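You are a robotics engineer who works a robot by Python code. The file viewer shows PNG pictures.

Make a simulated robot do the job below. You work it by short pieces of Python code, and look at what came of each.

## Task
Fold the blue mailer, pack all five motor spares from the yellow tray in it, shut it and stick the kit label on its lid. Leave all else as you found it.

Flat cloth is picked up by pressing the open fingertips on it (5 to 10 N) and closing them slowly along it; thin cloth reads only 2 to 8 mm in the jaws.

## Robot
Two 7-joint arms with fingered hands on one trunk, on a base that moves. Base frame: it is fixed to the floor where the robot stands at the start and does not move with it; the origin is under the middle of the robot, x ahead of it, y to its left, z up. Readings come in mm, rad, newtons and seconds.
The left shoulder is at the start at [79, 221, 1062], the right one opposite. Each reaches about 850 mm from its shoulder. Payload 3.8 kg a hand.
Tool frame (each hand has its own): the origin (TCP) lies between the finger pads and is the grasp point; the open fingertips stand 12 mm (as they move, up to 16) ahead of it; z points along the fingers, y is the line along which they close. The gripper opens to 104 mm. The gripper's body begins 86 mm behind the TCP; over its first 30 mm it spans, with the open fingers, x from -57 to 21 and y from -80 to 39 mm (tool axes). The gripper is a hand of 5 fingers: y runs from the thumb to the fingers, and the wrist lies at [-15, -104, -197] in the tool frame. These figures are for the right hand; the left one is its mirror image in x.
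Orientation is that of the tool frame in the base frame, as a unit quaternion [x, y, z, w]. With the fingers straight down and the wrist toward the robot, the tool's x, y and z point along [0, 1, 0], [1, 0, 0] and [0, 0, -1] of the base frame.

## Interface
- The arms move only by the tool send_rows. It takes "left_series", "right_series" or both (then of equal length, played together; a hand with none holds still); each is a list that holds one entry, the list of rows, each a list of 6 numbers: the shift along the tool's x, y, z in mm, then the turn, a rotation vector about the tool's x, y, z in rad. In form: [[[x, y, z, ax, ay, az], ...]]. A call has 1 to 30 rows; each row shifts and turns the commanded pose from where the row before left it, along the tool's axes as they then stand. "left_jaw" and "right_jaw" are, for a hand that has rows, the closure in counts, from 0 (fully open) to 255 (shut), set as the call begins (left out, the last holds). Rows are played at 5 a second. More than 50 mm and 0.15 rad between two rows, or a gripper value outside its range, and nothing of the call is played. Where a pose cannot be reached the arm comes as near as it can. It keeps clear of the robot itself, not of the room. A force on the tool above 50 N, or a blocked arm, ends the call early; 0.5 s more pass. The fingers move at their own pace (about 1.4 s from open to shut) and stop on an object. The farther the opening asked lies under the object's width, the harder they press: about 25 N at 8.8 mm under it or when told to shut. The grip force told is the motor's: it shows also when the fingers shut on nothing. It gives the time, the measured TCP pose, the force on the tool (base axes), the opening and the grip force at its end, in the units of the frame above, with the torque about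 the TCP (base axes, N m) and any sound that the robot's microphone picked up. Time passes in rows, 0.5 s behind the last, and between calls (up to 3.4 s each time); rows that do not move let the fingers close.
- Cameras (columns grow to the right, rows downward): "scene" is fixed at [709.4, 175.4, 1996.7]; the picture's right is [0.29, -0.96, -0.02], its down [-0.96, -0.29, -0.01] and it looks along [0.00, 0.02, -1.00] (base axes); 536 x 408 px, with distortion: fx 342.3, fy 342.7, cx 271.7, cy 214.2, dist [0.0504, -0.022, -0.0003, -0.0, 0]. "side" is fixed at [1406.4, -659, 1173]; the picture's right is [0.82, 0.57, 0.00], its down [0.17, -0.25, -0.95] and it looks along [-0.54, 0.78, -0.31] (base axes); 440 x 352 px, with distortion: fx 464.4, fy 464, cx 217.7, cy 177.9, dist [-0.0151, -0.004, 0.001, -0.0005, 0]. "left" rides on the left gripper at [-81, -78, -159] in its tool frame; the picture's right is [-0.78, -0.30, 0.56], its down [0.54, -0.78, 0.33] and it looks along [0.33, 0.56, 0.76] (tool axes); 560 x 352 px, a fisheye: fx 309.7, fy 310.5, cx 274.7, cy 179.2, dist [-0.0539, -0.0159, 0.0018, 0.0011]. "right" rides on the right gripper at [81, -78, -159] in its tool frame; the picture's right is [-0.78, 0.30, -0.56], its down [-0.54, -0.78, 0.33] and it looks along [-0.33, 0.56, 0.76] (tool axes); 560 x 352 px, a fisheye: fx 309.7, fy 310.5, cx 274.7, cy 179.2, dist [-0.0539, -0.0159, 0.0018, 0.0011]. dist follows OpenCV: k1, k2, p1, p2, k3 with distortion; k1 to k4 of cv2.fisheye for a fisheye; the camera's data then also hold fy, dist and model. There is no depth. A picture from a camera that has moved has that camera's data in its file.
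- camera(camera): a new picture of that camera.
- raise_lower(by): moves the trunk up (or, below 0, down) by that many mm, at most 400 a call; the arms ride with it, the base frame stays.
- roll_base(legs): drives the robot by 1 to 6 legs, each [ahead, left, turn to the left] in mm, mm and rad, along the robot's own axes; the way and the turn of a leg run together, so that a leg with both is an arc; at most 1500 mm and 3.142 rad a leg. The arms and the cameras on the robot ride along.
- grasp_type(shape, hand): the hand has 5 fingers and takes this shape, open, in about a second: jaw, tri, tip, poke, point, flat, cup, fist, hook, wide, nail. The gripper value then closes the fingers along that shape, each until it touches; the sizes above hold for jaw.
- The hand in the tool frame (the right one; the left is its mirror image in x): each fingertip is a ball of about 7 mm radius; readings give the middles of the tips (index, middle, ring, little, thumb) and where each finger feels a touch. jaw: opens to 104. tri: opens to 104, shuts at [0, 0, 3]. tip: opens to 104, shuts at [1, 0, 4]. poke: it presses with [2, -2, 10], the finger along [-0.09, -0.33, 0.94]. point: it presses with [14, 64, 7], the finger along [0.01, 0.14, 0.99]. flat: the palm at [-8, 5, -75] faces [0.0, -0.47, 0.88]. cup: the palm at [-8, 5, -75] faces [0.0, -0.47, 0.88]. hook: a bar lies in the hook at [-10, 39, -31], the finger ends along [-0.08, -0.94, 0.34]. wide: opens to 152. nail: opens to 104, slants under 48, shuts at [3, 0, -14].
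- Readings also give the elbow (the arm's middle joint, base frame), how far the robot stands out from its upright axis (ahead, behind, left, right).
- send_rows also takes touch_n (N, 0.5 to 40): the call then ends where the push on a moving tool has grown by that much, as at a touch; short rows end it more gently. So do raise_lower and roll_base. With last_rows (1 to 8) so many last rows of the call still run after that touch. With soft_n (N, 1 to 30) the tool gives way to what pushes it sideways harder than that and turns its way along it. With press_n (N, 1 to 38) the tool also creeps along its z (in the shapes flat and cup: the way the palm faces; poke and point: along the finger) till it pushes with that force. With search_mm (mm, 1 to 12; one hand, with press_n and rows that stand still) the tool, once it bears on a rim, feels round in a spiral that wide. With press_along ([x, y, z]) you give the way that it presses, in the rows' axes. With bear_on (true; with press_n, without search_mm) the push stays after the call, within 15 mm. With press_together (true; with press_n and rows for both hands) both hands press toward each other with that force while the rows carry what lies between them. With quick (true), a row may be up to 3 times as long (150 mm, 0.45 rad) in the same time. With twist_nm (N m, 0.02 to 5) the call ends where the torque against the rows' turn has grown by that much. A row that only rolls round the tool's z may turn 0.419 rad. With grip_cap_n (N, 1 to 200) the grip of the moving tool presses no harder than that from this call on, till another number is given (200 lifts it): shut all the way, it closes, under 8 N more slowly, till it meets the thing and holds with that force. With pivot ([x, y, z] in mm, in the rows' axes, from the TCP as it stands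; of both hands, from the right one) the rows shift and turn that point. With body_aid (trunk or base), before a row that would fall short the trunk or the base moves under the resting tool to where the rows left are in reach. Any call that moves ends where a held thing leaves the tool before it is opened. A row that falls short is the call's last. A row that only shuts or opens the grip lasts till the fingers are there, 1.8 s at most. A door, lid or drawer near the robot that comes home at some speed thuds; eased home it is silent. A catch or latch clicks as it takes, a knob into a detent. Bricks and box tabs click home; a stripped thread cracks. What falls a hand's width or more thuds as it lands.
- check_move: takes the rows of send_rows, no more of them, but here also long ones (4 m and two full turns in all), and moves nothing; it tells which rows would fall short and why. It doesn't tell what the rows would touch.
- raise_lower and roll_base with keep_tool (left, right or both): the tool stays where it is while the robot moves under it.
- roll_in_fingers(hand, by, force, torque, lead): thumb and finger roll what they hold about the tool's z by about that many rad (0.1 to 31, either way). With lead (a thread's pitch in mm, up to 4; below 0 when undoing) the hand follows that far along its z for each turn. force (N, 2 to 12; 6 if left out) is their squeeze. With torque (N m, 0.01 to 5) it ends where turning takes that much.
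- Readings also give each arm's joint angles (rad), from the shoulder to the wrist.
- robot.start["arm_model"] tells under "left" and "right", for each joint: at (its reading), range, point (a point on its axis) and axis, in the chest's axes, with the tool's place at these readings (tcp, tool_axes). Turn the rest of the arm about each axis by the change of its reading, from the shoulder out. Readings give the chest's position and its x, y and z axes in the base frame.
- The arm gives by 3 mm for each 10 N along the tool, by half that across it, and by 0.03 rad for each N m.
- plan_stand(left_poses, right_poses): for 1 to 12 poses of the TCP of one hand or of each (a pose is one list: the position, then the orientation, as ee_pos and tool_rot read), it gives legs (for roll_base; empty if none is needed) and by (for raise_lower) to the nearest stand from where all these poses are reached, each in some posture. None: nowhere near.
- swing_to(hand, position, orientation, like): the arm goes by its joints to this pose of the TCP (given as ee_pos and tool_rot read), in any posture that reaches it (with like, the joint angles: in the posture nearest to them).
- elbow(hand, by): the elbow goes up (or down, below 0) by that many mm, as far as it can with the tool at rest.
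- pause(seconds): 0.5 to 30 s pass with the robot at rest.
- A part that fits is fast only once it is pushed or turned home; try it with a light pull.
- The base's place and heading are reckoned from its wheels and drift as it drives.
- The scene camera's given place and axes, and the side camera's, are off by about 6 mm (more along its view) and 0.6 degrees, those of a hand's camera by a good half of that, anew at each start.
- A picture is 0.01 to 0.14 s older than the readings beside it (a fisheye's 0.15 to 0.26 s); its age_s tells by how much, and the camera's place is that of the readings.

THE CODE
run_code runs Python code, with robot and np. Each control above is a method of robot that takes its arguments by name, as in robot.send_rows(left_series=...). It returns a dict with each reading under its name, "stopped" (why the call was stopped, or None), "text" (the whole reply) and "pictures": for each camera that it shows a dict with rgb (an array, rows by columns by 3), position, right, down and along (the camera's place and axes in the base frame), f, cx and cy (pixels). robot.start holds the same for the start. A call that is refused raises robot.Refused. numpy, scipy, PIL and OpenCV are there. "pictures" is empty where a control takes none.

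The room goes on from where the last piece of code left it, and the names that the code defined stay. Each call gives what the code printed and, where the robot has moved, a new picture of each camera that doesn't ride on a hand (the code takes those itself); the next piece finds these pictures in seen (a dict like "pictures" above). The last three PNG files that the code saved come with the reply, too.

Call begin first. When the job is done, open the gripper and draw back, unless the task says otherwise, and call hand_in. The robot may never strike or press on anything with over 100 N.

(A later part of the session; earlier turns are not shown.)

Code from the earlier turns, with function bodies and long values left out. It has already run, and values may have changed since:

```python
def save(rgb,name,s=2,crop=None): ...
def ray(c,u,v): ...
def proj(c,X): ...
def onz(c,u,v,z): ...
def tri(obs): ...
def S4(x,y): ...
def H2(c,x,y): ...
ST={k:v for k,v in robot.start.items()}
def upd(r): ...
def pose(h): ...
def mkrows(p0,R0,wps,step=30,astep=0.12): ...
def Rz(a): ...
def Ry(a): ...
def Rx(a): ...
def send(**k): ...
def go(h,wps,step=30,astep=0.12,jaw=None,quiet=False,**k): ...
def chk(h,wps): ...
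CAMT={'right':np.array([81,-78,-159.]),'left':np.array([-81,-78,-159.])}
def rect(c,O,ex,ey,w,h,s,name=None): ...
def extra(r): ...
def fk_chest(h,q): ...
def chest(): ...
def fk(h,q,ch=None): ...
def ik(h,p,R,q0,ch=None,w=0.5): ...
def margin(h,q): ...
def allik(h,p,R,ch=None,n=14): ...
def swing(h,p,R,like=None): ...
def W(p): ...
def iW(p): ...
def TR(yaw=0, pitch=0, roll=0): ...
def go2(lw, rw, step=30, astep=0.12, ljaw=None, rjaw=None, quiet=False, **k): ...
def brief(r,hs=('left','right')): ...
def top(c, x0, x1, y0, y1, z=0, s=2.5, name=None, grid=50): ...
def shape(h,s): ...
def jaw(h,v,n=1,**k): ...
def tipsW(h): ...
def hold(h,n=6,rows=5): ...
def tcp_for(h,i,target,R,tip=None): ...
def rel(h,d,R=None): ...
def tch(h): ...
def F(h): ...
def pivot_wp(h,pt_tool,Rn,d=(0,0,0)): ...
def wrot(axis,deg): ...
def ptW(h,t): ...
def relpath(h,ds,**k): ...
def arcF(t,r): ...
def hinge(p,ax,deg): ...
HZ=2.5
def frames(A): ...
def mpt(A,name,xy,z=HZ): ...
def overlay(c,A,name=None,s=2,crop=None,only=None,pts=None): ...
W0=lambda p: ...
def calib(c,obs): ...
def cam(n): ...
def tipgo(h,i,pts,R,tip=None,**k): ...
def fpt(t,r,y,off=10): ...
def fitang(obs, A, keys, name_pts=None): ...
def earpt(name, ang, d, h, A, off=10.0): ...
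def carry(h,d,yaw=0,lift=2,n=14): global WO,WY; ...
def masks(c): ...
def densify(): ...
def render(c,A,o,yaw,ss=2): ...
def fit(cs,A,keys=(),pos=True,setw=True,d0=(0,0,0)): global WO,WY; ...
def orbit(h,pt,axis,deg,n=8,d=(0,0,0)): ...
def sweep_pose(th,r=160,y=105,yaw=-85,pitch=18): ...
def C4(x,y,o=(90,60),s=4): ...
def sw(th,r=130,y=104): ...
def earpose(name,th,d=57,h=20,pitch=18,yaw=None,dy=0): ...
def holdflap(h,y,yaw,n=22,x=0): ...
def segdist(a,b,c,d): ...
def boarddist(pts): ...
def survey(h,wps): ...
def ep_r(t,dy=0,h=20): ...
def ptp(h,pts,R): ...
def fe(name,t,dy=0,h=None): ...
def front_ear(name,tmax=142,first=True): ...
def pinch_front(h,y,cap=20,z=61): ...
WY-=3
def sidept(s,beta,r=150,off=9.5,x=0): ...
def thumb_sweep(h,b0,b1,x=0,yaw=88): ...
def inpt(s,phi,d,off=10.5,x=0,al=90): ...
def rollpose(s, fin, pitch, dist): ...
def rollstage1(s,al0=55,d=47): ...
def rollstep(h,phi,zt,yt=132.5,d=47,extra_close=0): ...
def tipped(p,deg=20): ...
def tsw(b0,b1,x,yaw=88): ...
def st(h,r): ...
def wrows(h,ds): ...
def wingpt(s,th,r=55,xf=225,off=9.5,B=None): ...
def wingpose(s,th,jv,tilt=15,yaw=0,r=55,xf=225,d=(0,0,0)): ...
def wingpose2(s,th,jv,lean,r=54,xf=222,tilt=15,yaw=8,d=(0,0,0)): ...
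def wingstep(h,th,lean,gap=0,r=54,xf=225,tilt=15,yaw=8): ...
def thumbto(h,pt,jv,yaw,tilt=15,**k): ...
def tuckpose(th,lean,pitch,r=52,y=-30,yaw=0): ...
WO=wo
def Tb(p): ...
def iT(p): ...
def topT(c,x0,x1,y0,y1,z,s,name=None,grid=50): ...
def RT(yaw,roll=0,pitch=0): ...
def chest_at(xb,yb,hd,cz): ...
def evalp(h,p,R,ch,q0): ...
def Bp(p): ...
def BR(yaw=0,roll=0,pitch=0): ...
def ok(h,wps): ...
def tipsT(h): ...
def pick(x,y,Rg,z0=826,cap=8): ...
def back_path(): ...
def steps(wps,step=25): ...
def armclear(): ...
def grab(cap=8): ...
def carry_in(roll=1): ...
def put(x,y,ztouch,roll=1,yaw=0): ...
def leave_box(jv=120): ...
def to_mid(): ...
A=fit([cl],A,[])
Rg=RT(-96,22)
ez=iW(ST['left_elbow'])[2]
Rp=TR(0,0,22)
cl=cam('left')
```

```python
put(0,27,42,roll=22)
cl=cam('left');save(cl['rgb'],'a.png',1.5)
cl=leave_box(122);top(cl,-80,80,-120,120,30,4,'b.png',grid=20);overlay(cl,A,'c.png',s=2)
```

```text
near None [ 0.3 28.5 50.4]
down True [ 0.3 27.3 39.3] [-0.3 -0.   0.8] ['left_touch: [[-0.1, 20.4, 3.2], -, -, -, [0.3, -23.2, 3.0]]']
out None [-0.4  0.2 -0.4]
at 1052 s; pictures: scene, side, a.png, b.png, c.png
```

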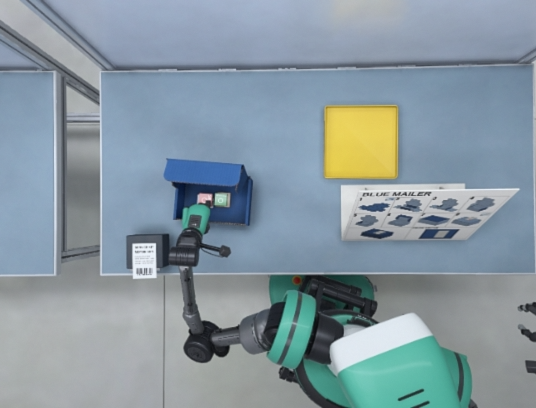

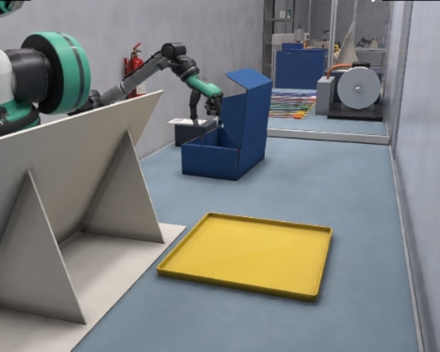

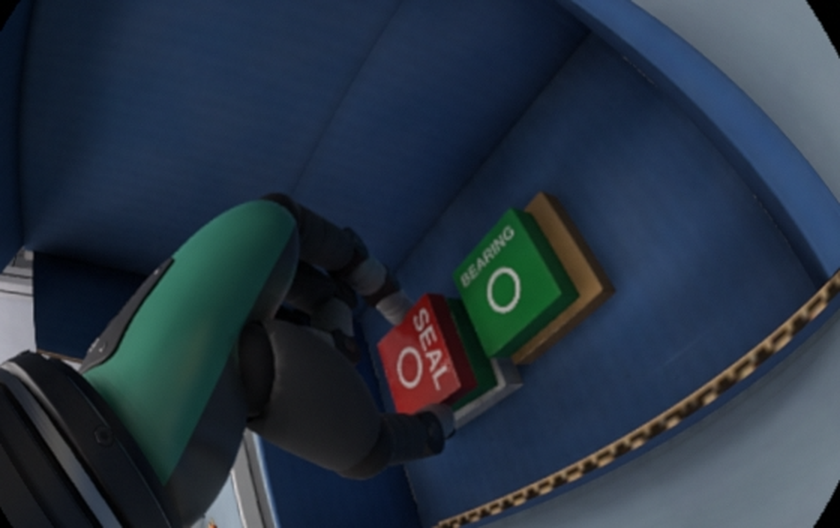

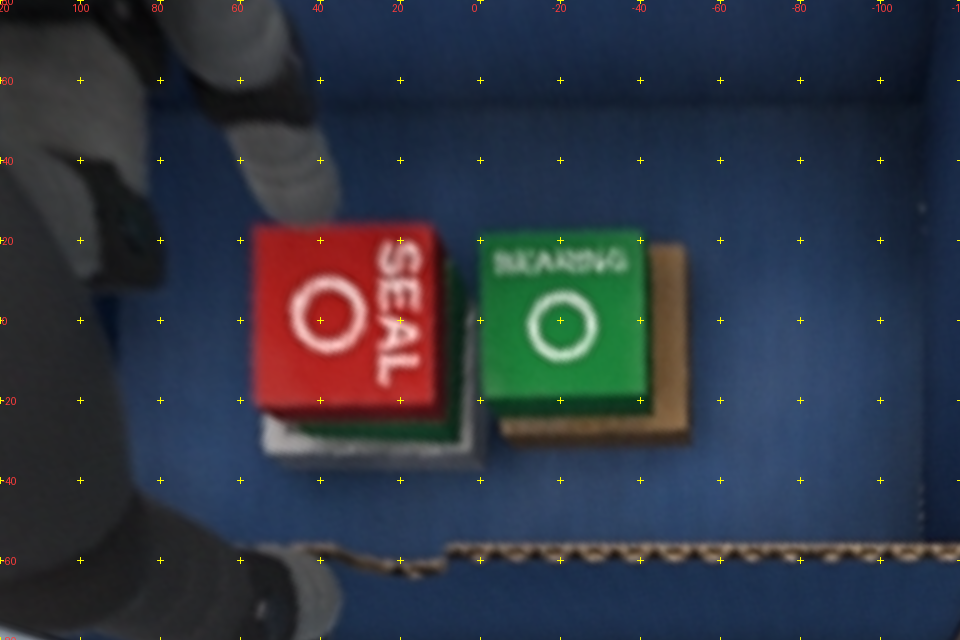

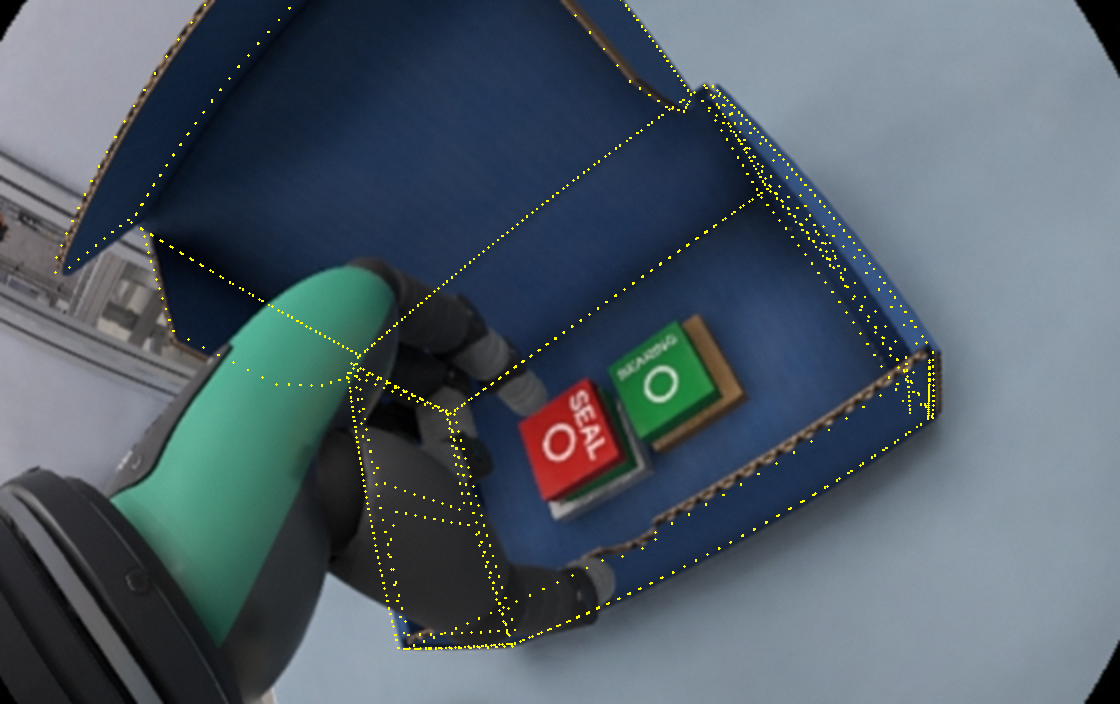

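```python
to_mid()
wl=[(Tb([790,-110,1060]),RT(-65))]
print(ok('left',wl));steps(wl)
r=upd(robot.raise_lower(by=60));print(r['stopped'],ST['chest position'],iT(pose('left')[0]).round(),iT(ST['left_elbow']).round(),iT(pose('right')[0]).round())
r=upd(robot.roll_base(legs=[[0,0,0.262]]));print(r['stopped'],ST['robot x, y, heading'],iT(pose('left')[0]).round(),iT(ST['left_elbow']).round(),iT(pose('right')[0]).round())
```

```text
None el [-395.    6.  157.] [-0.665, 0.85, 1.459, 1.963, 1.906, -1.791, -0.979] 54.9 []
None el [-360.   16.  171.] [-0.649, 0.99, 1.264, 2.409, 1.93, -1.513, -0.613] 54.9 []
None el [-225.   13.  286.] [0.01, 1.616, 0.405, 2.15, 1.841, -1.061, -0.22] 54.9 []
swing dev 11
t=1061.5 stop=None
 left W=[  49.  -309.3  135.6] F=[-0.2  0.6 -0.9] w=54.9 g=0.1
[0.572, 1.323, -0.024, 2.149, 1.649, -1.33, -0.164]
True
None el [-202.    3.  249.] [0.962, 1.398, -0.035, 2.08, 1.899, -1.593, -0.098] 54.9 []
None [375.4, -143.9, 1142.2] [ 792. -110. 1118.] [ 606.  174. 1087.] [ 431. -772. 1004.]
None [359.2, -144.1, 0.214] [ 740.   13. 1120.] [ 491.  242. 1092.] [ 565. -718. 1005.]
at 1066 s; pictures: scene, side
```

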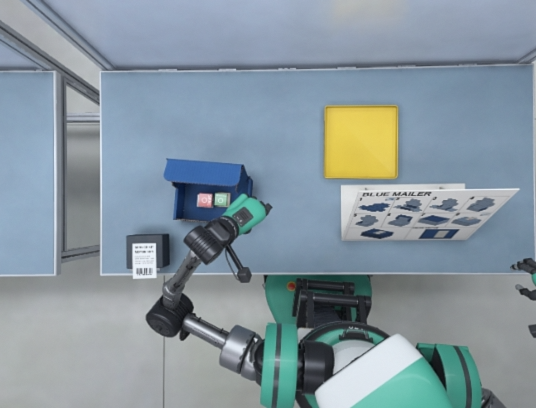

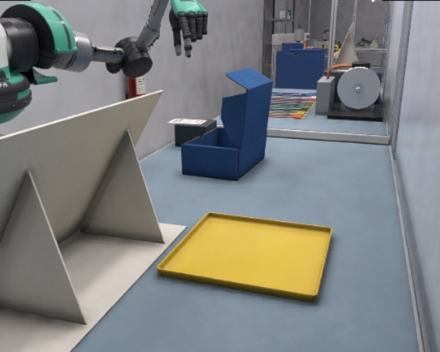

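```python
r=upd(robot.roll_base(legs=[[-36,453,0]]));print(r['stopped'],ST['robot x, y, heading'],iT(list(ST['robot x, y, heading'][:2])+[0]).round(),iT(pose('left')[0]).round(),iT(pose('right')[0]).round())
shape('left','jaw');shape('right','jaw')
wl=[(W([-50,260,190]),TR(-70))]
wr=[(W([-60,-300,210]),TR(30))]
print(ok('left',wl),ok('right',wr));survey('left',wl);survey('right',wr)
r=go('left',wl,step=25,astep=0.1);r=go('right',wr,step=25,astep=0.1)
print(ST['left_joint angles'],ST['right_joint angles'])
cs=cam('scene');cr=cam('right');cd=cam('side');cl=cam('left')
A=fit([cl,cr],A,['b','lid','tk']);print('hand cams',WO,WY);WOh,WYh=WO.copy(),WY
overlay(cl,A,'a.png',s=2);overlay(cr,A,'c.png',s=2)
_=fit([cs,cd],A,[]);print('fixed cams',WO,WY);WOf,WYf=WO.copy(),WY
WO,WY=WOh,WYh
```

```text
None [228.7, 280.5, 0.222] [301. 200.   0.] [ 738.  452. 1120.] [ 563. -278. 1004.]
True True
0.0 [ 0.77  1.08 -0.24  1.89  1.73 -1.59 -0.66] el [-346.  462.  234.] wr [-72. 363. 387.] cam [-153.  306.  349.] board 806 954
0.0 [ 1.47  1.6  -1.08  2.2   1.65 -1.11  0.11] el [-422. -529.  343.] wr [-143. -365.  407.] cam [-168. -269.  369.] board 242 451
t=1073.0 stop=None
 left W=[-51.4 259.9 189.2] F=[-0.3  0.3 -0.5] w=97.2 g=0.0
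t=1075.6 stop=None
 right W=[ -61.6 -300.   208.8] F=[-0.4 -0.2 -0.2] w=99.0 g=0.0
[0.757, 1.077, -0.222, 1.897, 1.719, -1.597, -0.649] [1.148, 1.62, -0.773, 2.204, 1.656, -1.093, 0.106]
fit [-0.9  5.3  0.1] {'b': np.float64(84.7), 'lid': np.float64(-0.1), 'tk': np.float64(73.7)} 1431
hand cams [714.05 402.23 801.  ] 11.915308794336779
fit [2.7 1.6 0.5] {} 4970
fixed cams [716.39 404.36 801.  ] 12.422247760303689
at 1077 s; pictures: scene, side, a.png, c.png
```

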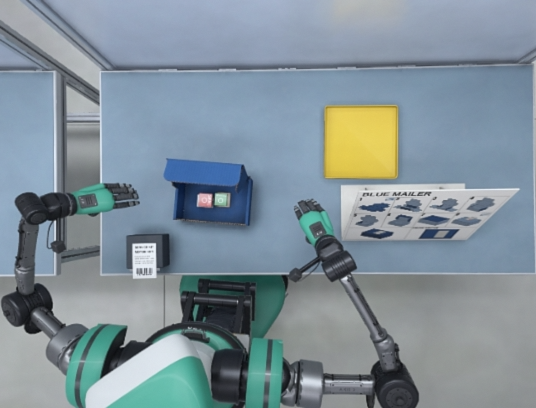

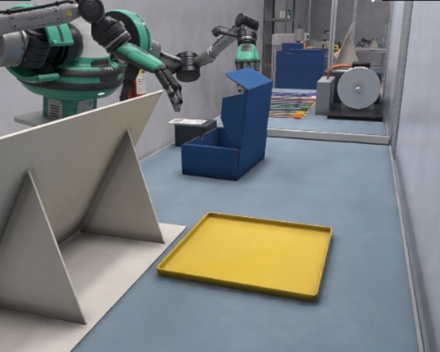

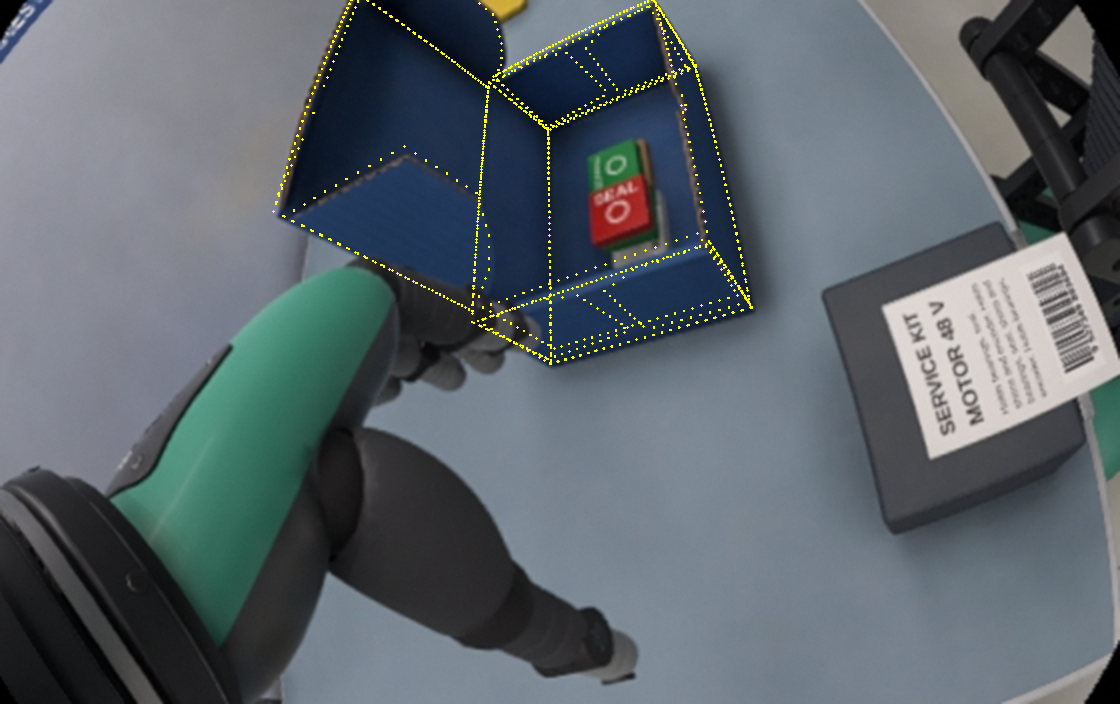

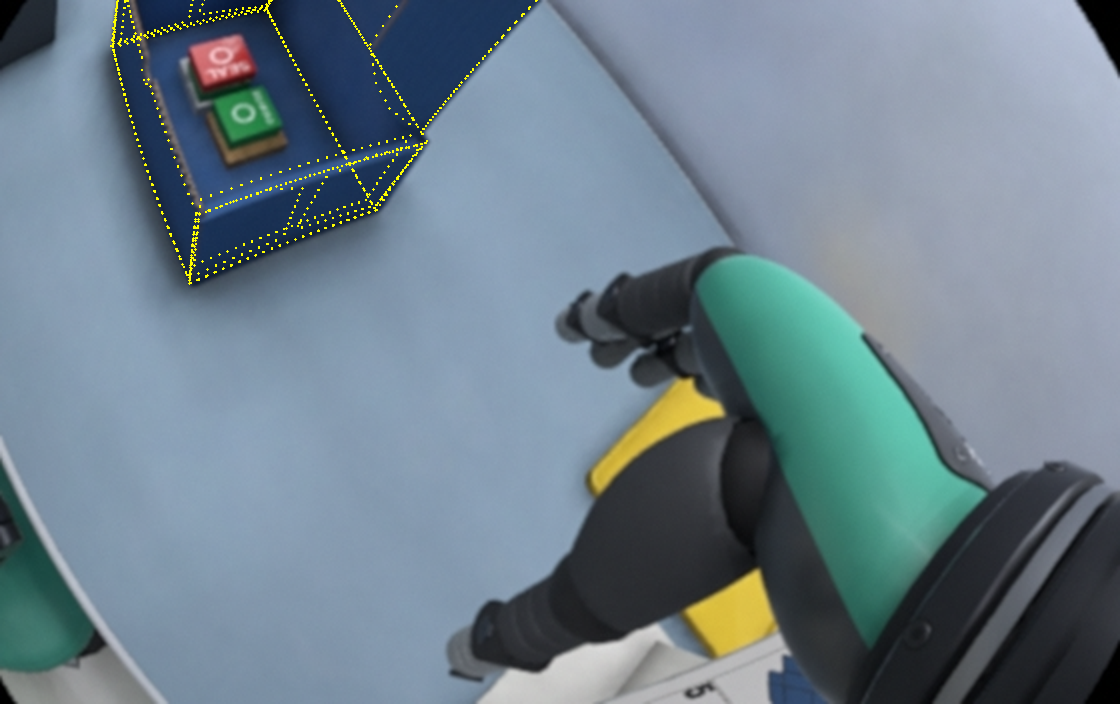

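```python
WO=(WOh+WOf)/2;WY=(WYh+WYf)/2
Rb=TR(-35,0,-60)
pb=tcp_for('left',0,[93,55,62],Rb)
print([iW(pb+Rb.apply(t)).round().tolist() for t in ST['left_fingertips']],'cam',iW(pb+Rb.apply(CAMT['left'])).round())
wlb=[(W([40,250,150]),TR(-50,0,-35)),(pb+Rz(WY).apply([22,60,40]),Rb),(pb+Rz(WY).apply([14,10,0]),Rb),(pb,Rb)]
print(ok('left',wlb));survey('left',wlb)
BW=85.
def Bc(al,th): return {**A,'b':BW,'lid':180-al-BW,'tk':th}
def fingpt(al,d,y,off=9.): return mpt(Bc(al,70),'lid',(307-d,y),HZ-off)
def thumbpt(al,th,r,y,off=9.): return mpt(Bc(al,th),'tk',(307+r,y),HZ-off)
YC=50
def pullpose(al,d,pitch=-3,off=9.,dist=118.5):
    R=TR(0,pitch);return W(fingpt(al,d,YC,off))-R.apply([0,dist/2,3.6]),R
def closepose(al,th,d=38,r=48):
    f=fingpt(al,d,YC);t=thumbpt(al,th,r,YC);v=f-t;dist=np.hypot(v[0],v[2]);pit=np.degrees(np.arctan2(v[2],v[0]))+1
    R=TR(0,pit);return W(f)-R.apply([0,dist/2,3.6]),R,(118.5-dist)/0.407,pit
a0=180-A['b']-A['lid'];print('alpha0',a0)
p0,Rq=pullpose(a0,16,-3,18)
wrc=[(W([-40,-200,300]),TR(15,0)),(p0+[0,0,90]-Rz(WY).apply([0,120,0]),Rq),(p0+[0,0,90],Rq),(p0,Rq)]+[pullpose(a,d) for a,d in[(80,21),(60,30),(42,38)]]+[closepose(a,t)[:2] for a,t in[(42,72),(42,109),(26,109)]]+[pullpose(a,38,p_,dist=90) for a,p_ in[(15,25),(0,15)]]
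print(chk('right',wrc)['text'][:400]);survey('right',wrc)
print([np.round(closepose(a,t)[2:]) for a,t in[(42,72),(42,90),(42,109),(26,109)]])
```

```text
[[93.0, 55.0, 62.0], [98.0, 61.0, 46.0], [105.0, 70.0, 35.0], [119.0, 91.0, 31.0], [-0.0, 127.0, 58.0]] cam [ 41. 217. 208.]
True
0.0 [ 1.09  0.71 -0.42  1.11  1.68 -1.75 -0.45] el [-249.  384.  220.] wr [ 69. 411. 303.] cam [  9. 326. 327.] board 838 855
0.0 [ 0.97  0.5  -0.38  0.95  1.77 -1.53 -0.21] el [-240.  335.  175.] wr [ 88. 359. 184.] cam [ 63. 277. 248.] board 786 802
0.0 [ 0.88  0.44 -0.41  1.01  1.74 -1.43 -0.22] el [-249.  317.  152.] wr [ 80. 309. 144.] cam [ 55. 227. 208.] board 748 785
0.0 [ 0.82  0.46 -0.41  1.12  1.74 -1.39 -0.17] el [-262.  323.  142.] wr [ 66. 299. 144.] cam [ 41. 217. 208.] board 739 792
alpha0 95.46338854844986
every row is in reach
right fingertips at the last pose, as now bent (base frame): [[689.0, 455.0, 898.0], [693.0, 439.0, 897.0], [695.0, 422.0, 901.0], [692.0, 406.0, 919.0], [578.0, 425.0, 869.0]]
every row is in reach
right fingertips at the last pose, as now bent (base frame): [[689.0, 455.0, 898.0], [693.0, 439.0, 897.0], [695.0, 422.0, 901.0], [692.0, 406.0, 919.0], [578.0, 425.0, 869.0]]
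0.0 [ 1.58  1.07 -0.88  2.14  1.37 -1.62  0.73] el [-284. -484.  330.] wr [-137. -242.  497.] cam [-136. -142.  459.] board 299 318
0.0 [ 1.79  0.46 -1.13  1.62  1.1  -1.76  1.01] el [-174. -345.  365.] wr [-39. -85. 514.] cam [-15.  11. 474.] board 252 252
0.0 [ 1.88  0.12 -1.23  1.34  1.07 -1.73  1.11] el [-158. -245.  389.] wr [-39.  35. 514.] cam [-15. 131. 474.] board 299 299
0.0 [ 1.73  0.18 -1.32  1.47  0.98 -1.63  1.21] el [-154. -263.  343.] wr [-39.  35. 424.] cam [-15. 131. 384.] board 269 269
0.0 [ 1.72  0.23 -1.32  1.66  0.99 -1.7   1.32] el [-155. -276.  339.] wr [-83.  35. 421.] cam [-59. 131. 381.] board 260 260
0.0 [ 1.68  0.25 -1.34  1.81  0.98 -1.75  1.43] el [-157. -284.  328.] wr [-122.   35.  401.] cam [-98. 131. 361.] board 252 252
0.0 [ 1.63  0.27 -1.38  1.91  0.94 -1.76  1.51] el [-158. -289.  314.] wr [-147.   35.  374.] cam [-123.  131.  334.] board 245 245
0.0 [ 1.64  0.27 -1.4   1.87  0.9  -1.72  1.49] el [-158. -289.  314.] wr [-136.   35.  368.] cam [-110.  131.  329.] board 245 245
0.0 [ 1.65  0.29 -1.6   2.05  0.48 -1.73  1.69] el [-159. -292.  311.] wr [-193.   35.  304.] cam [-155.  131.  278.] board 242 242
0.0 [ 1.61  0.22 -1.85  2.1   0.11 -1.85  1.88] el [-158. -274.  294.] wr [-244.   35.  220.] cam [-199.  131.  205.] board 247 247
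0.0 [ 1.57  0.24 -1.76  2.13  0.29 -1.82  1.84] el [-160. -281.  283.] wr [-243.   35.  240.] cam [-203.  131.  216.] board 241 241
0.0 [ 1.52  0.27 -1.7   2.09  0.43 -1.75  1.79] el [-163. -287.  273.] wr [-225.   35.  248.] cam [-190.  131.  217.] board 235 235
[array([94., -1.]), array([110.,   9.]), array([131.,  21.]), array([131.,  37.])]
at 1079 s; pictures: scene, side
```

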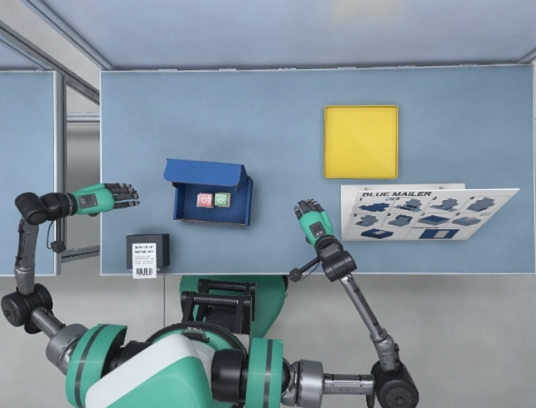

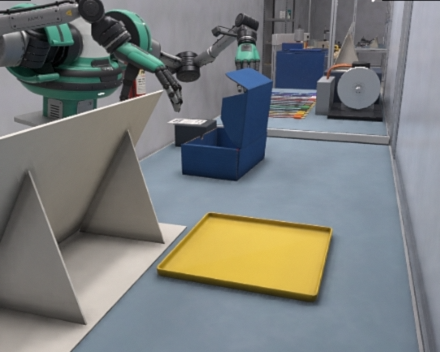

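```python
pb=tcp_for('left',0,[93,62,62],Rb)
wlb=[(W([40,250,150]),TR(-50,0,-35)),(pb+Rz(WY).apply([22,60,40]),Rb),(pb+Rz(WY).apply([14,10,0]),Rb)]
def keep_elbow(h,zmin=215):
    ez=iW(ST[h+'_elbow'])[2]
    if ez<zmin: upd(robot.elbow(hand=h,by=float(zmin+25-ez)))
    print('elbow',iW(ST[h+'_elbow']).round(),ST[h+'_joint angles'])
upd(robot.elbow(hand='left',by=80))
for w_ in wlb:
    r=go('left',[w_],step=20,astep=0.1,quiet=True);keep_elbow('left')
r=go('left',[(pb,Rb)],step=3,touch_n=2);print(tipsW('left').round().tolist())
cl=cam('left');overlay(cl,A,'a.png',s=2);cs=cam('scene');overlay(cs,A,'b.png',s=4,crop=(80,110,300,270))
```

```text
elbow [-256.  417.  265.] [1.299, 0.887, -0.92, 1.107, 2.04, -1.559, -0.504]
elbow [-239.  369.  216.] [1.124, 0.682, -0.862, 0.935, 2.197, -1.367, -0.302]
elbow [-233.  378.  238.] [1.295, 0.726, -1.396, 1.011, 2.59, -1.119, -0.44]
t=1091.1 stop=None
 left W=[48.8 99.9 56.5] F=[ 0.2  1.  -0.4] w=97.2 g=0.1
[[93.0, 62.0, 61.0], [98.0, 68.0, 45.0], [104.0, 77.0, 34.0], [118.0, 98.0, 29.0], [-1.0, 134.0, 56.0]]
at 1092 s; pictures: scene, side, a.png, b.png
```

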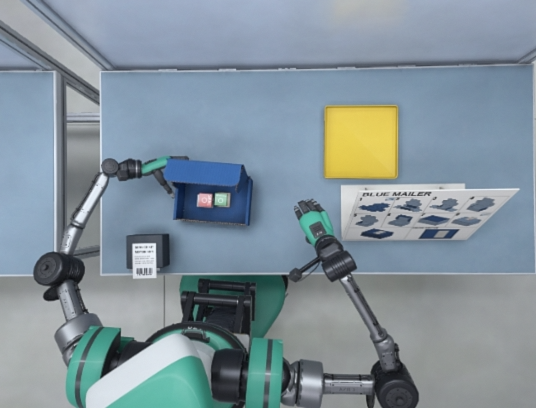

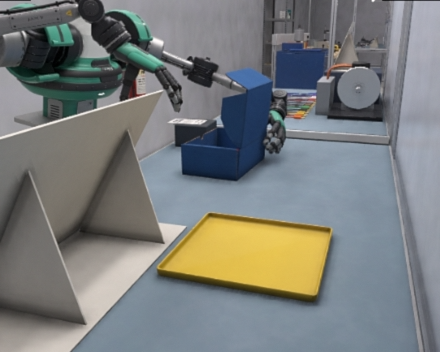

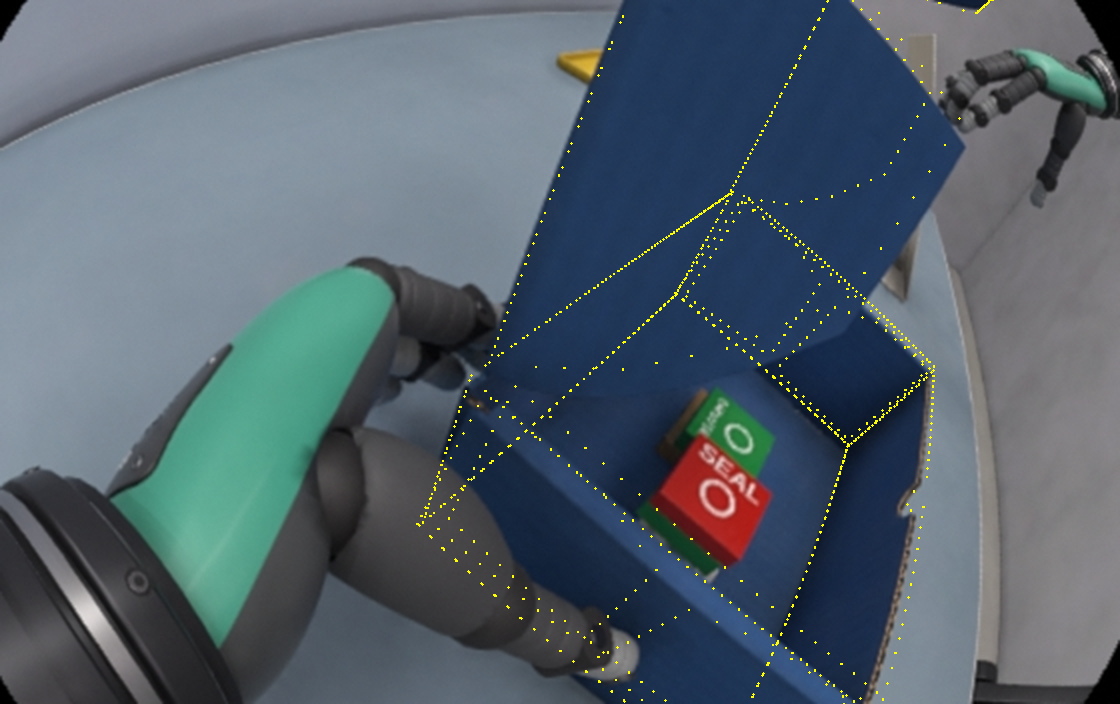

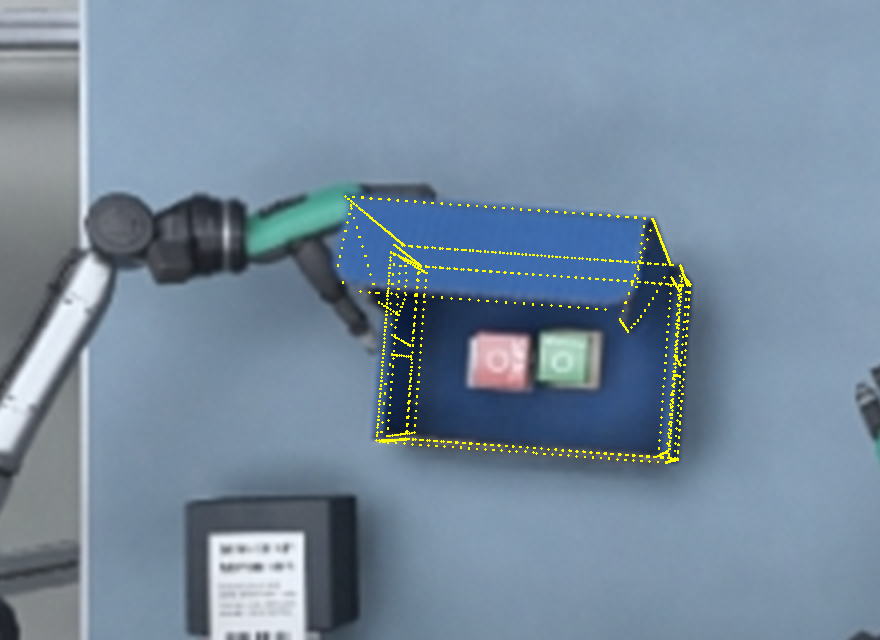

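```python
YC=56
p0,Rq=pullpose(a0,16,-3,20)
wrc=[(W([-40,-200,310]),TR(15,0)),(p0+[0,0,85]-Rz(WY).apply([0,150,0]),Rq),(p0+[0,0,85],Rq)]
print(ok('right',wrc+[(p0,Rq)]))
r=go('right',wrc,step=25,astep=0.1,jaw=0,grip_cap_n=9)
r=go('right',[(p0,Rq)],step=10,touch_n=2);print(tipsW('right').round().tolist())
cd=cam('side');overlay(cd,A,'a.png',s=4,crop=(150,20,330,200))
r=go('right',[pullpose(a,np.interp(a,[42,95],[38,16])) for a in(95,90,85,80,75,70,65)],step=8,astep=0.05)
print(F('left'),tch('left'))
cd=cam('side');overlay(cd,Bc(65,71),'b.png',s=4,crop=(150,20,330,200));cl=cam('left');overlay(cl,Bc(65,71),'c.png',s=2)
```

```text
True
t=1098.4 stop=None
 right W=[ 57.5  57.1 307.5] F=[-0.2  0.6 -0.2] w=99.0 g=0.0
t=1102.5 stop=None
 right W=[ 56.3  53.6 221.8] F=[ 0.6  0.9 -0.2] w=99.0 g=0.1
[[115.0, 60.0, 215.0], [115.0, 43.0, 215.0], [116.0, 26.0, 219.0], [115.0, 11.0, 237.0], [-3.0, 53.0, 223.0]]
t=1106.4 stop=None
 right W=[-19.5  57.8 204.8] F=[1.8 1.2 1.3] w=96.3 g=0.0
   | right_touch: [[6.9, 44.1, -21.7], [-10.8, 53.7, 5.9], -, [-44.5, 47.2, -25.1], -]
[-0.6 -0.2 -0.2] []
at 1107 s; pictures: scene, side, a.png, b.png, c.png
```

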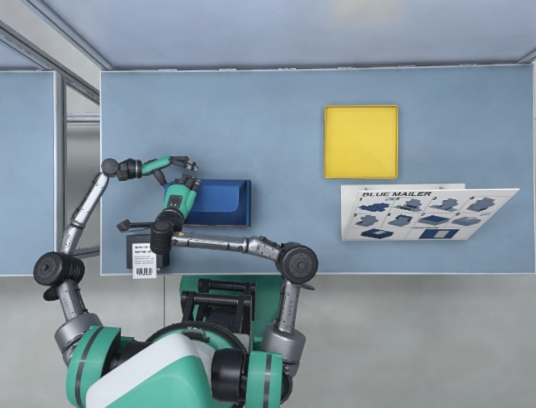

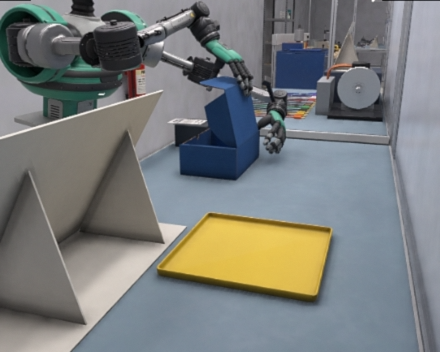

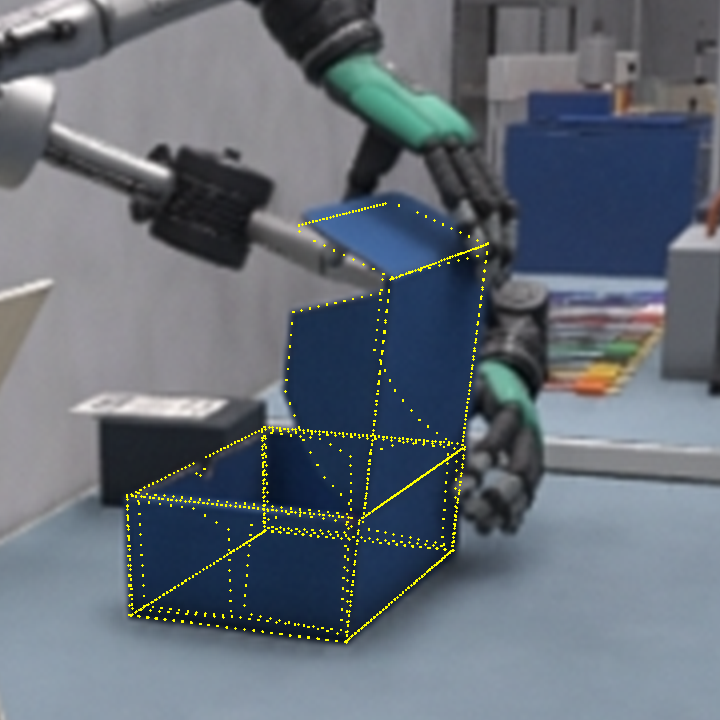

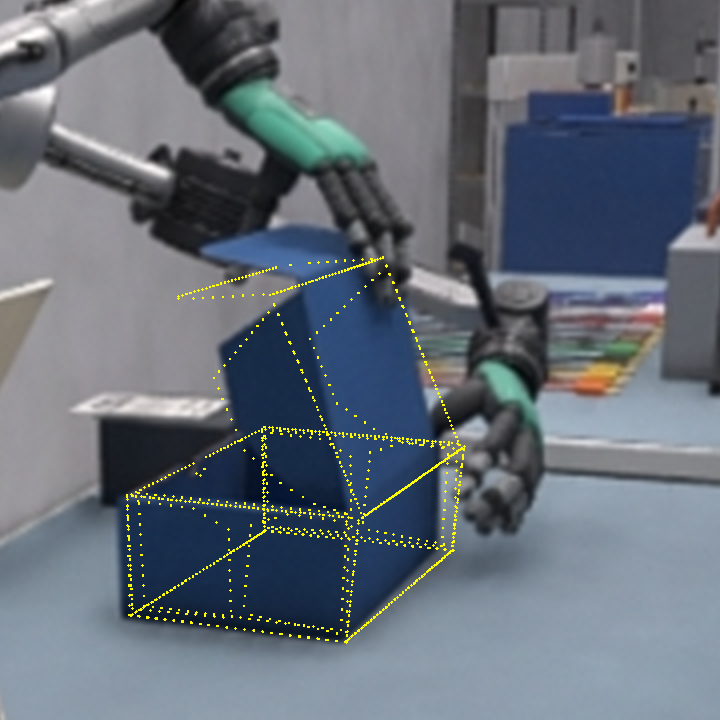

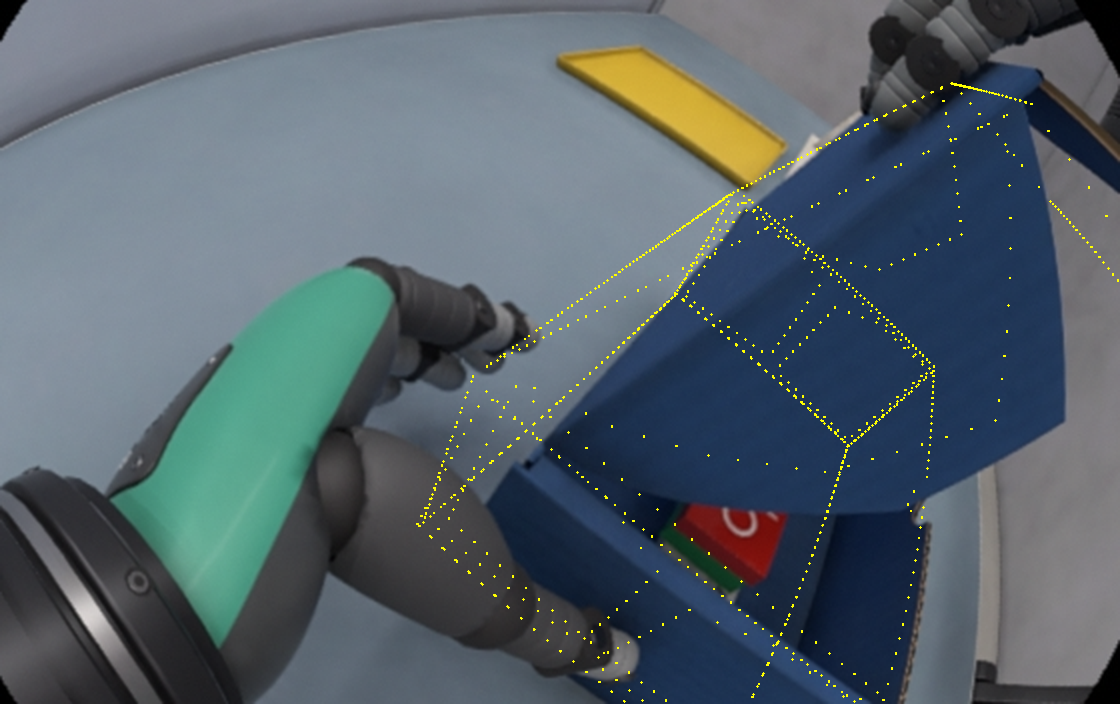

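```python
cs=cam('scene');cr=cam('right')
WO0,WY0=WO.copy(),WY
B=fit([cs,cd,cl,cr],{**A,'b':90,'lid':18,'tk':71},['b','lid','tk','wl'],d0=(-12,0,4))
print(WO,WY,tipsW('right').round().tolist(),tipsW('left').round().tolist())
overlay(cd,B,'b.png',s=4,crop=(150,20,330,200));overlay(cl,B,'c.png',s=2);overlay(cr,B,'a.png',s=2)
T=frames(B);print([(np.linalg.inv(T['lid'])@np.r_[t,1])[:3].round().tolist() for t in tipsW('right')])
```

```text
fit [-15.5   3.3   3.6] {'b': np.float64(88.9), 'lid': np.float64(15.7), 'tk': np.float64(68.1), 'wl': np.float64(105.0)} 8068
[699.32 403.29 801.  ] 15.73821540510955 [[57.0, 56.0, 199.0], [58.0, 40.0, 198.0], [58.0, 23.0, 203.0], [55.0, 8.0, 221.0], [-60.0, 59.0, 205.0]] [[112.0, 52.0, 61.0], [118.0, 58.0, 45.0], [124.0, 66.0, 34.0], [140.0, 86.0, 29.0], [23.0, 129.0, 56.0]]
[[274.0, 56.0, -7.0], [272.0, 40.0, -8.0], [278.0, 23.0, -8.0], [296.0, 8.0, -10.0], [309.0, 59.0, 106.0]]
at 1109 s; pictures: b.png, c.png, a.png
```

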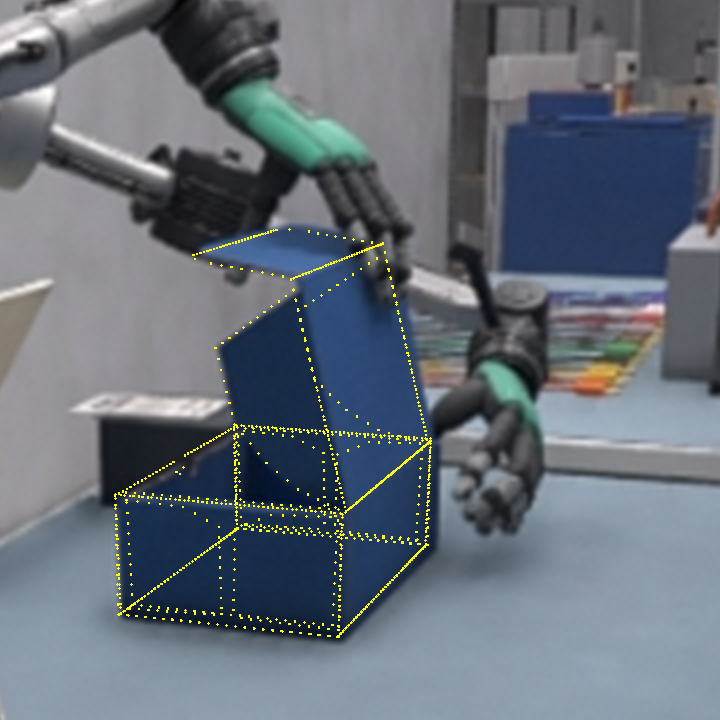

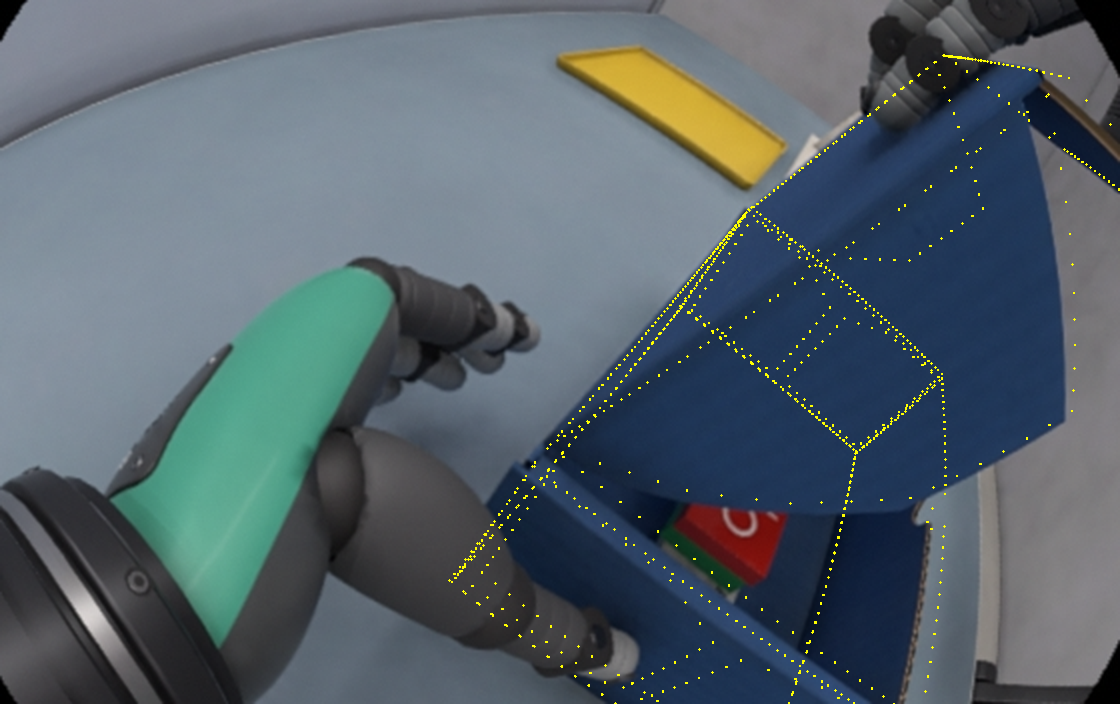

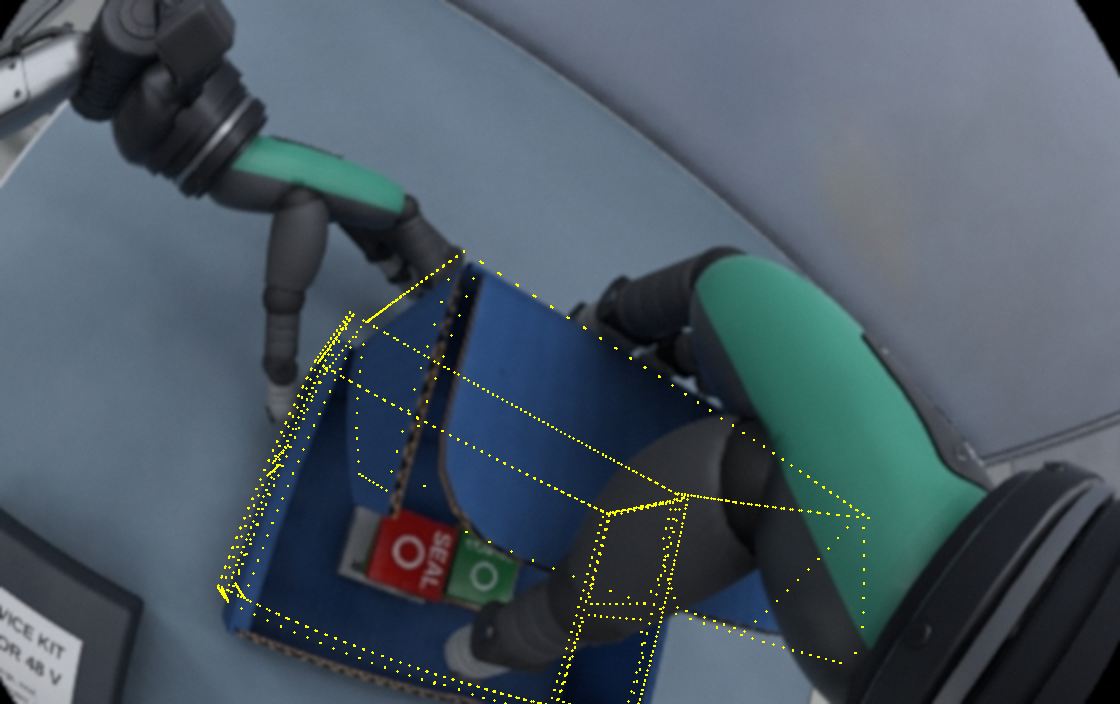

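```python
BW=87
r=go('right',[pullpose(a,d,-3,o) for a,d,o in[(80,30,9),(86,26,10),(92,20,14),(95,14,22)]],step=8,astep=0.05,quiet=True)
r=relpath('right',[[0,0,85]],step=15)
cs=cam('scene');cr=cam('right');cd=cam('side');cl=cam('left')
A=fit([cs,cd,cl,cr],{**A,'b':86,'lid':2,'tk':70},['b','lid','tk'])
print(WO,WY,tipsW('left').round().tolist())
pb=tcp_for('left',0,[93,62,62],TR(-35,0,-60))
r=go('left',[(pb+Rz(WY).apply([8,0,0]),TR(-35,0,-60)),(pb,TR(-35,0,-60))],step=4,astep=0.03,touch_n=2);print(tipsW('left').round().tolist(),iW(ST['left_elbow']).round())
cl=cam('left');overlay(cl,A,'c.png',s=2);overlay(cd,A,'b.png',s=4,crop=(150,20,330,200));overlay(cr,A,'a.png',s=2)
```

```text
t=1115.3 stop=None
 right W=[ 55.4  56.  306.9] F=[-0.7 -0.1  0.1] w=101.6 g=0.0
fit [-4.4 -1.5  3.8] {'b': np.float64(90.5), 'lid': np.float64(-4.2), 'tk': np.float64(68.3)} 9384
[695.52 400.62 801.  ] 19.563135171947064 [[119.0, 46.0, 61.0], [125.0, 51.0, 45.0], [133.0, 59.0, 34.0], [150.0, 78.0, 29.0], [36.0, 129.0, 56.0]]
t=1120.3 stop=None
 left W=[48.7 97.9 56.1] F=[-0.6  0.2 -0.3] w=97.2 g=0.1
[[92.0, 60.0, 60.0], [98.0, 66.0, 44.0], [104.0, 75.0, 33.0], [118.0, 96.0, 28.0], [-1.0, 132.0, 56.0]] [-215.  456.  228.]
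at 1121 s; pictures: scene, side, c.png, b.png, a.png
```

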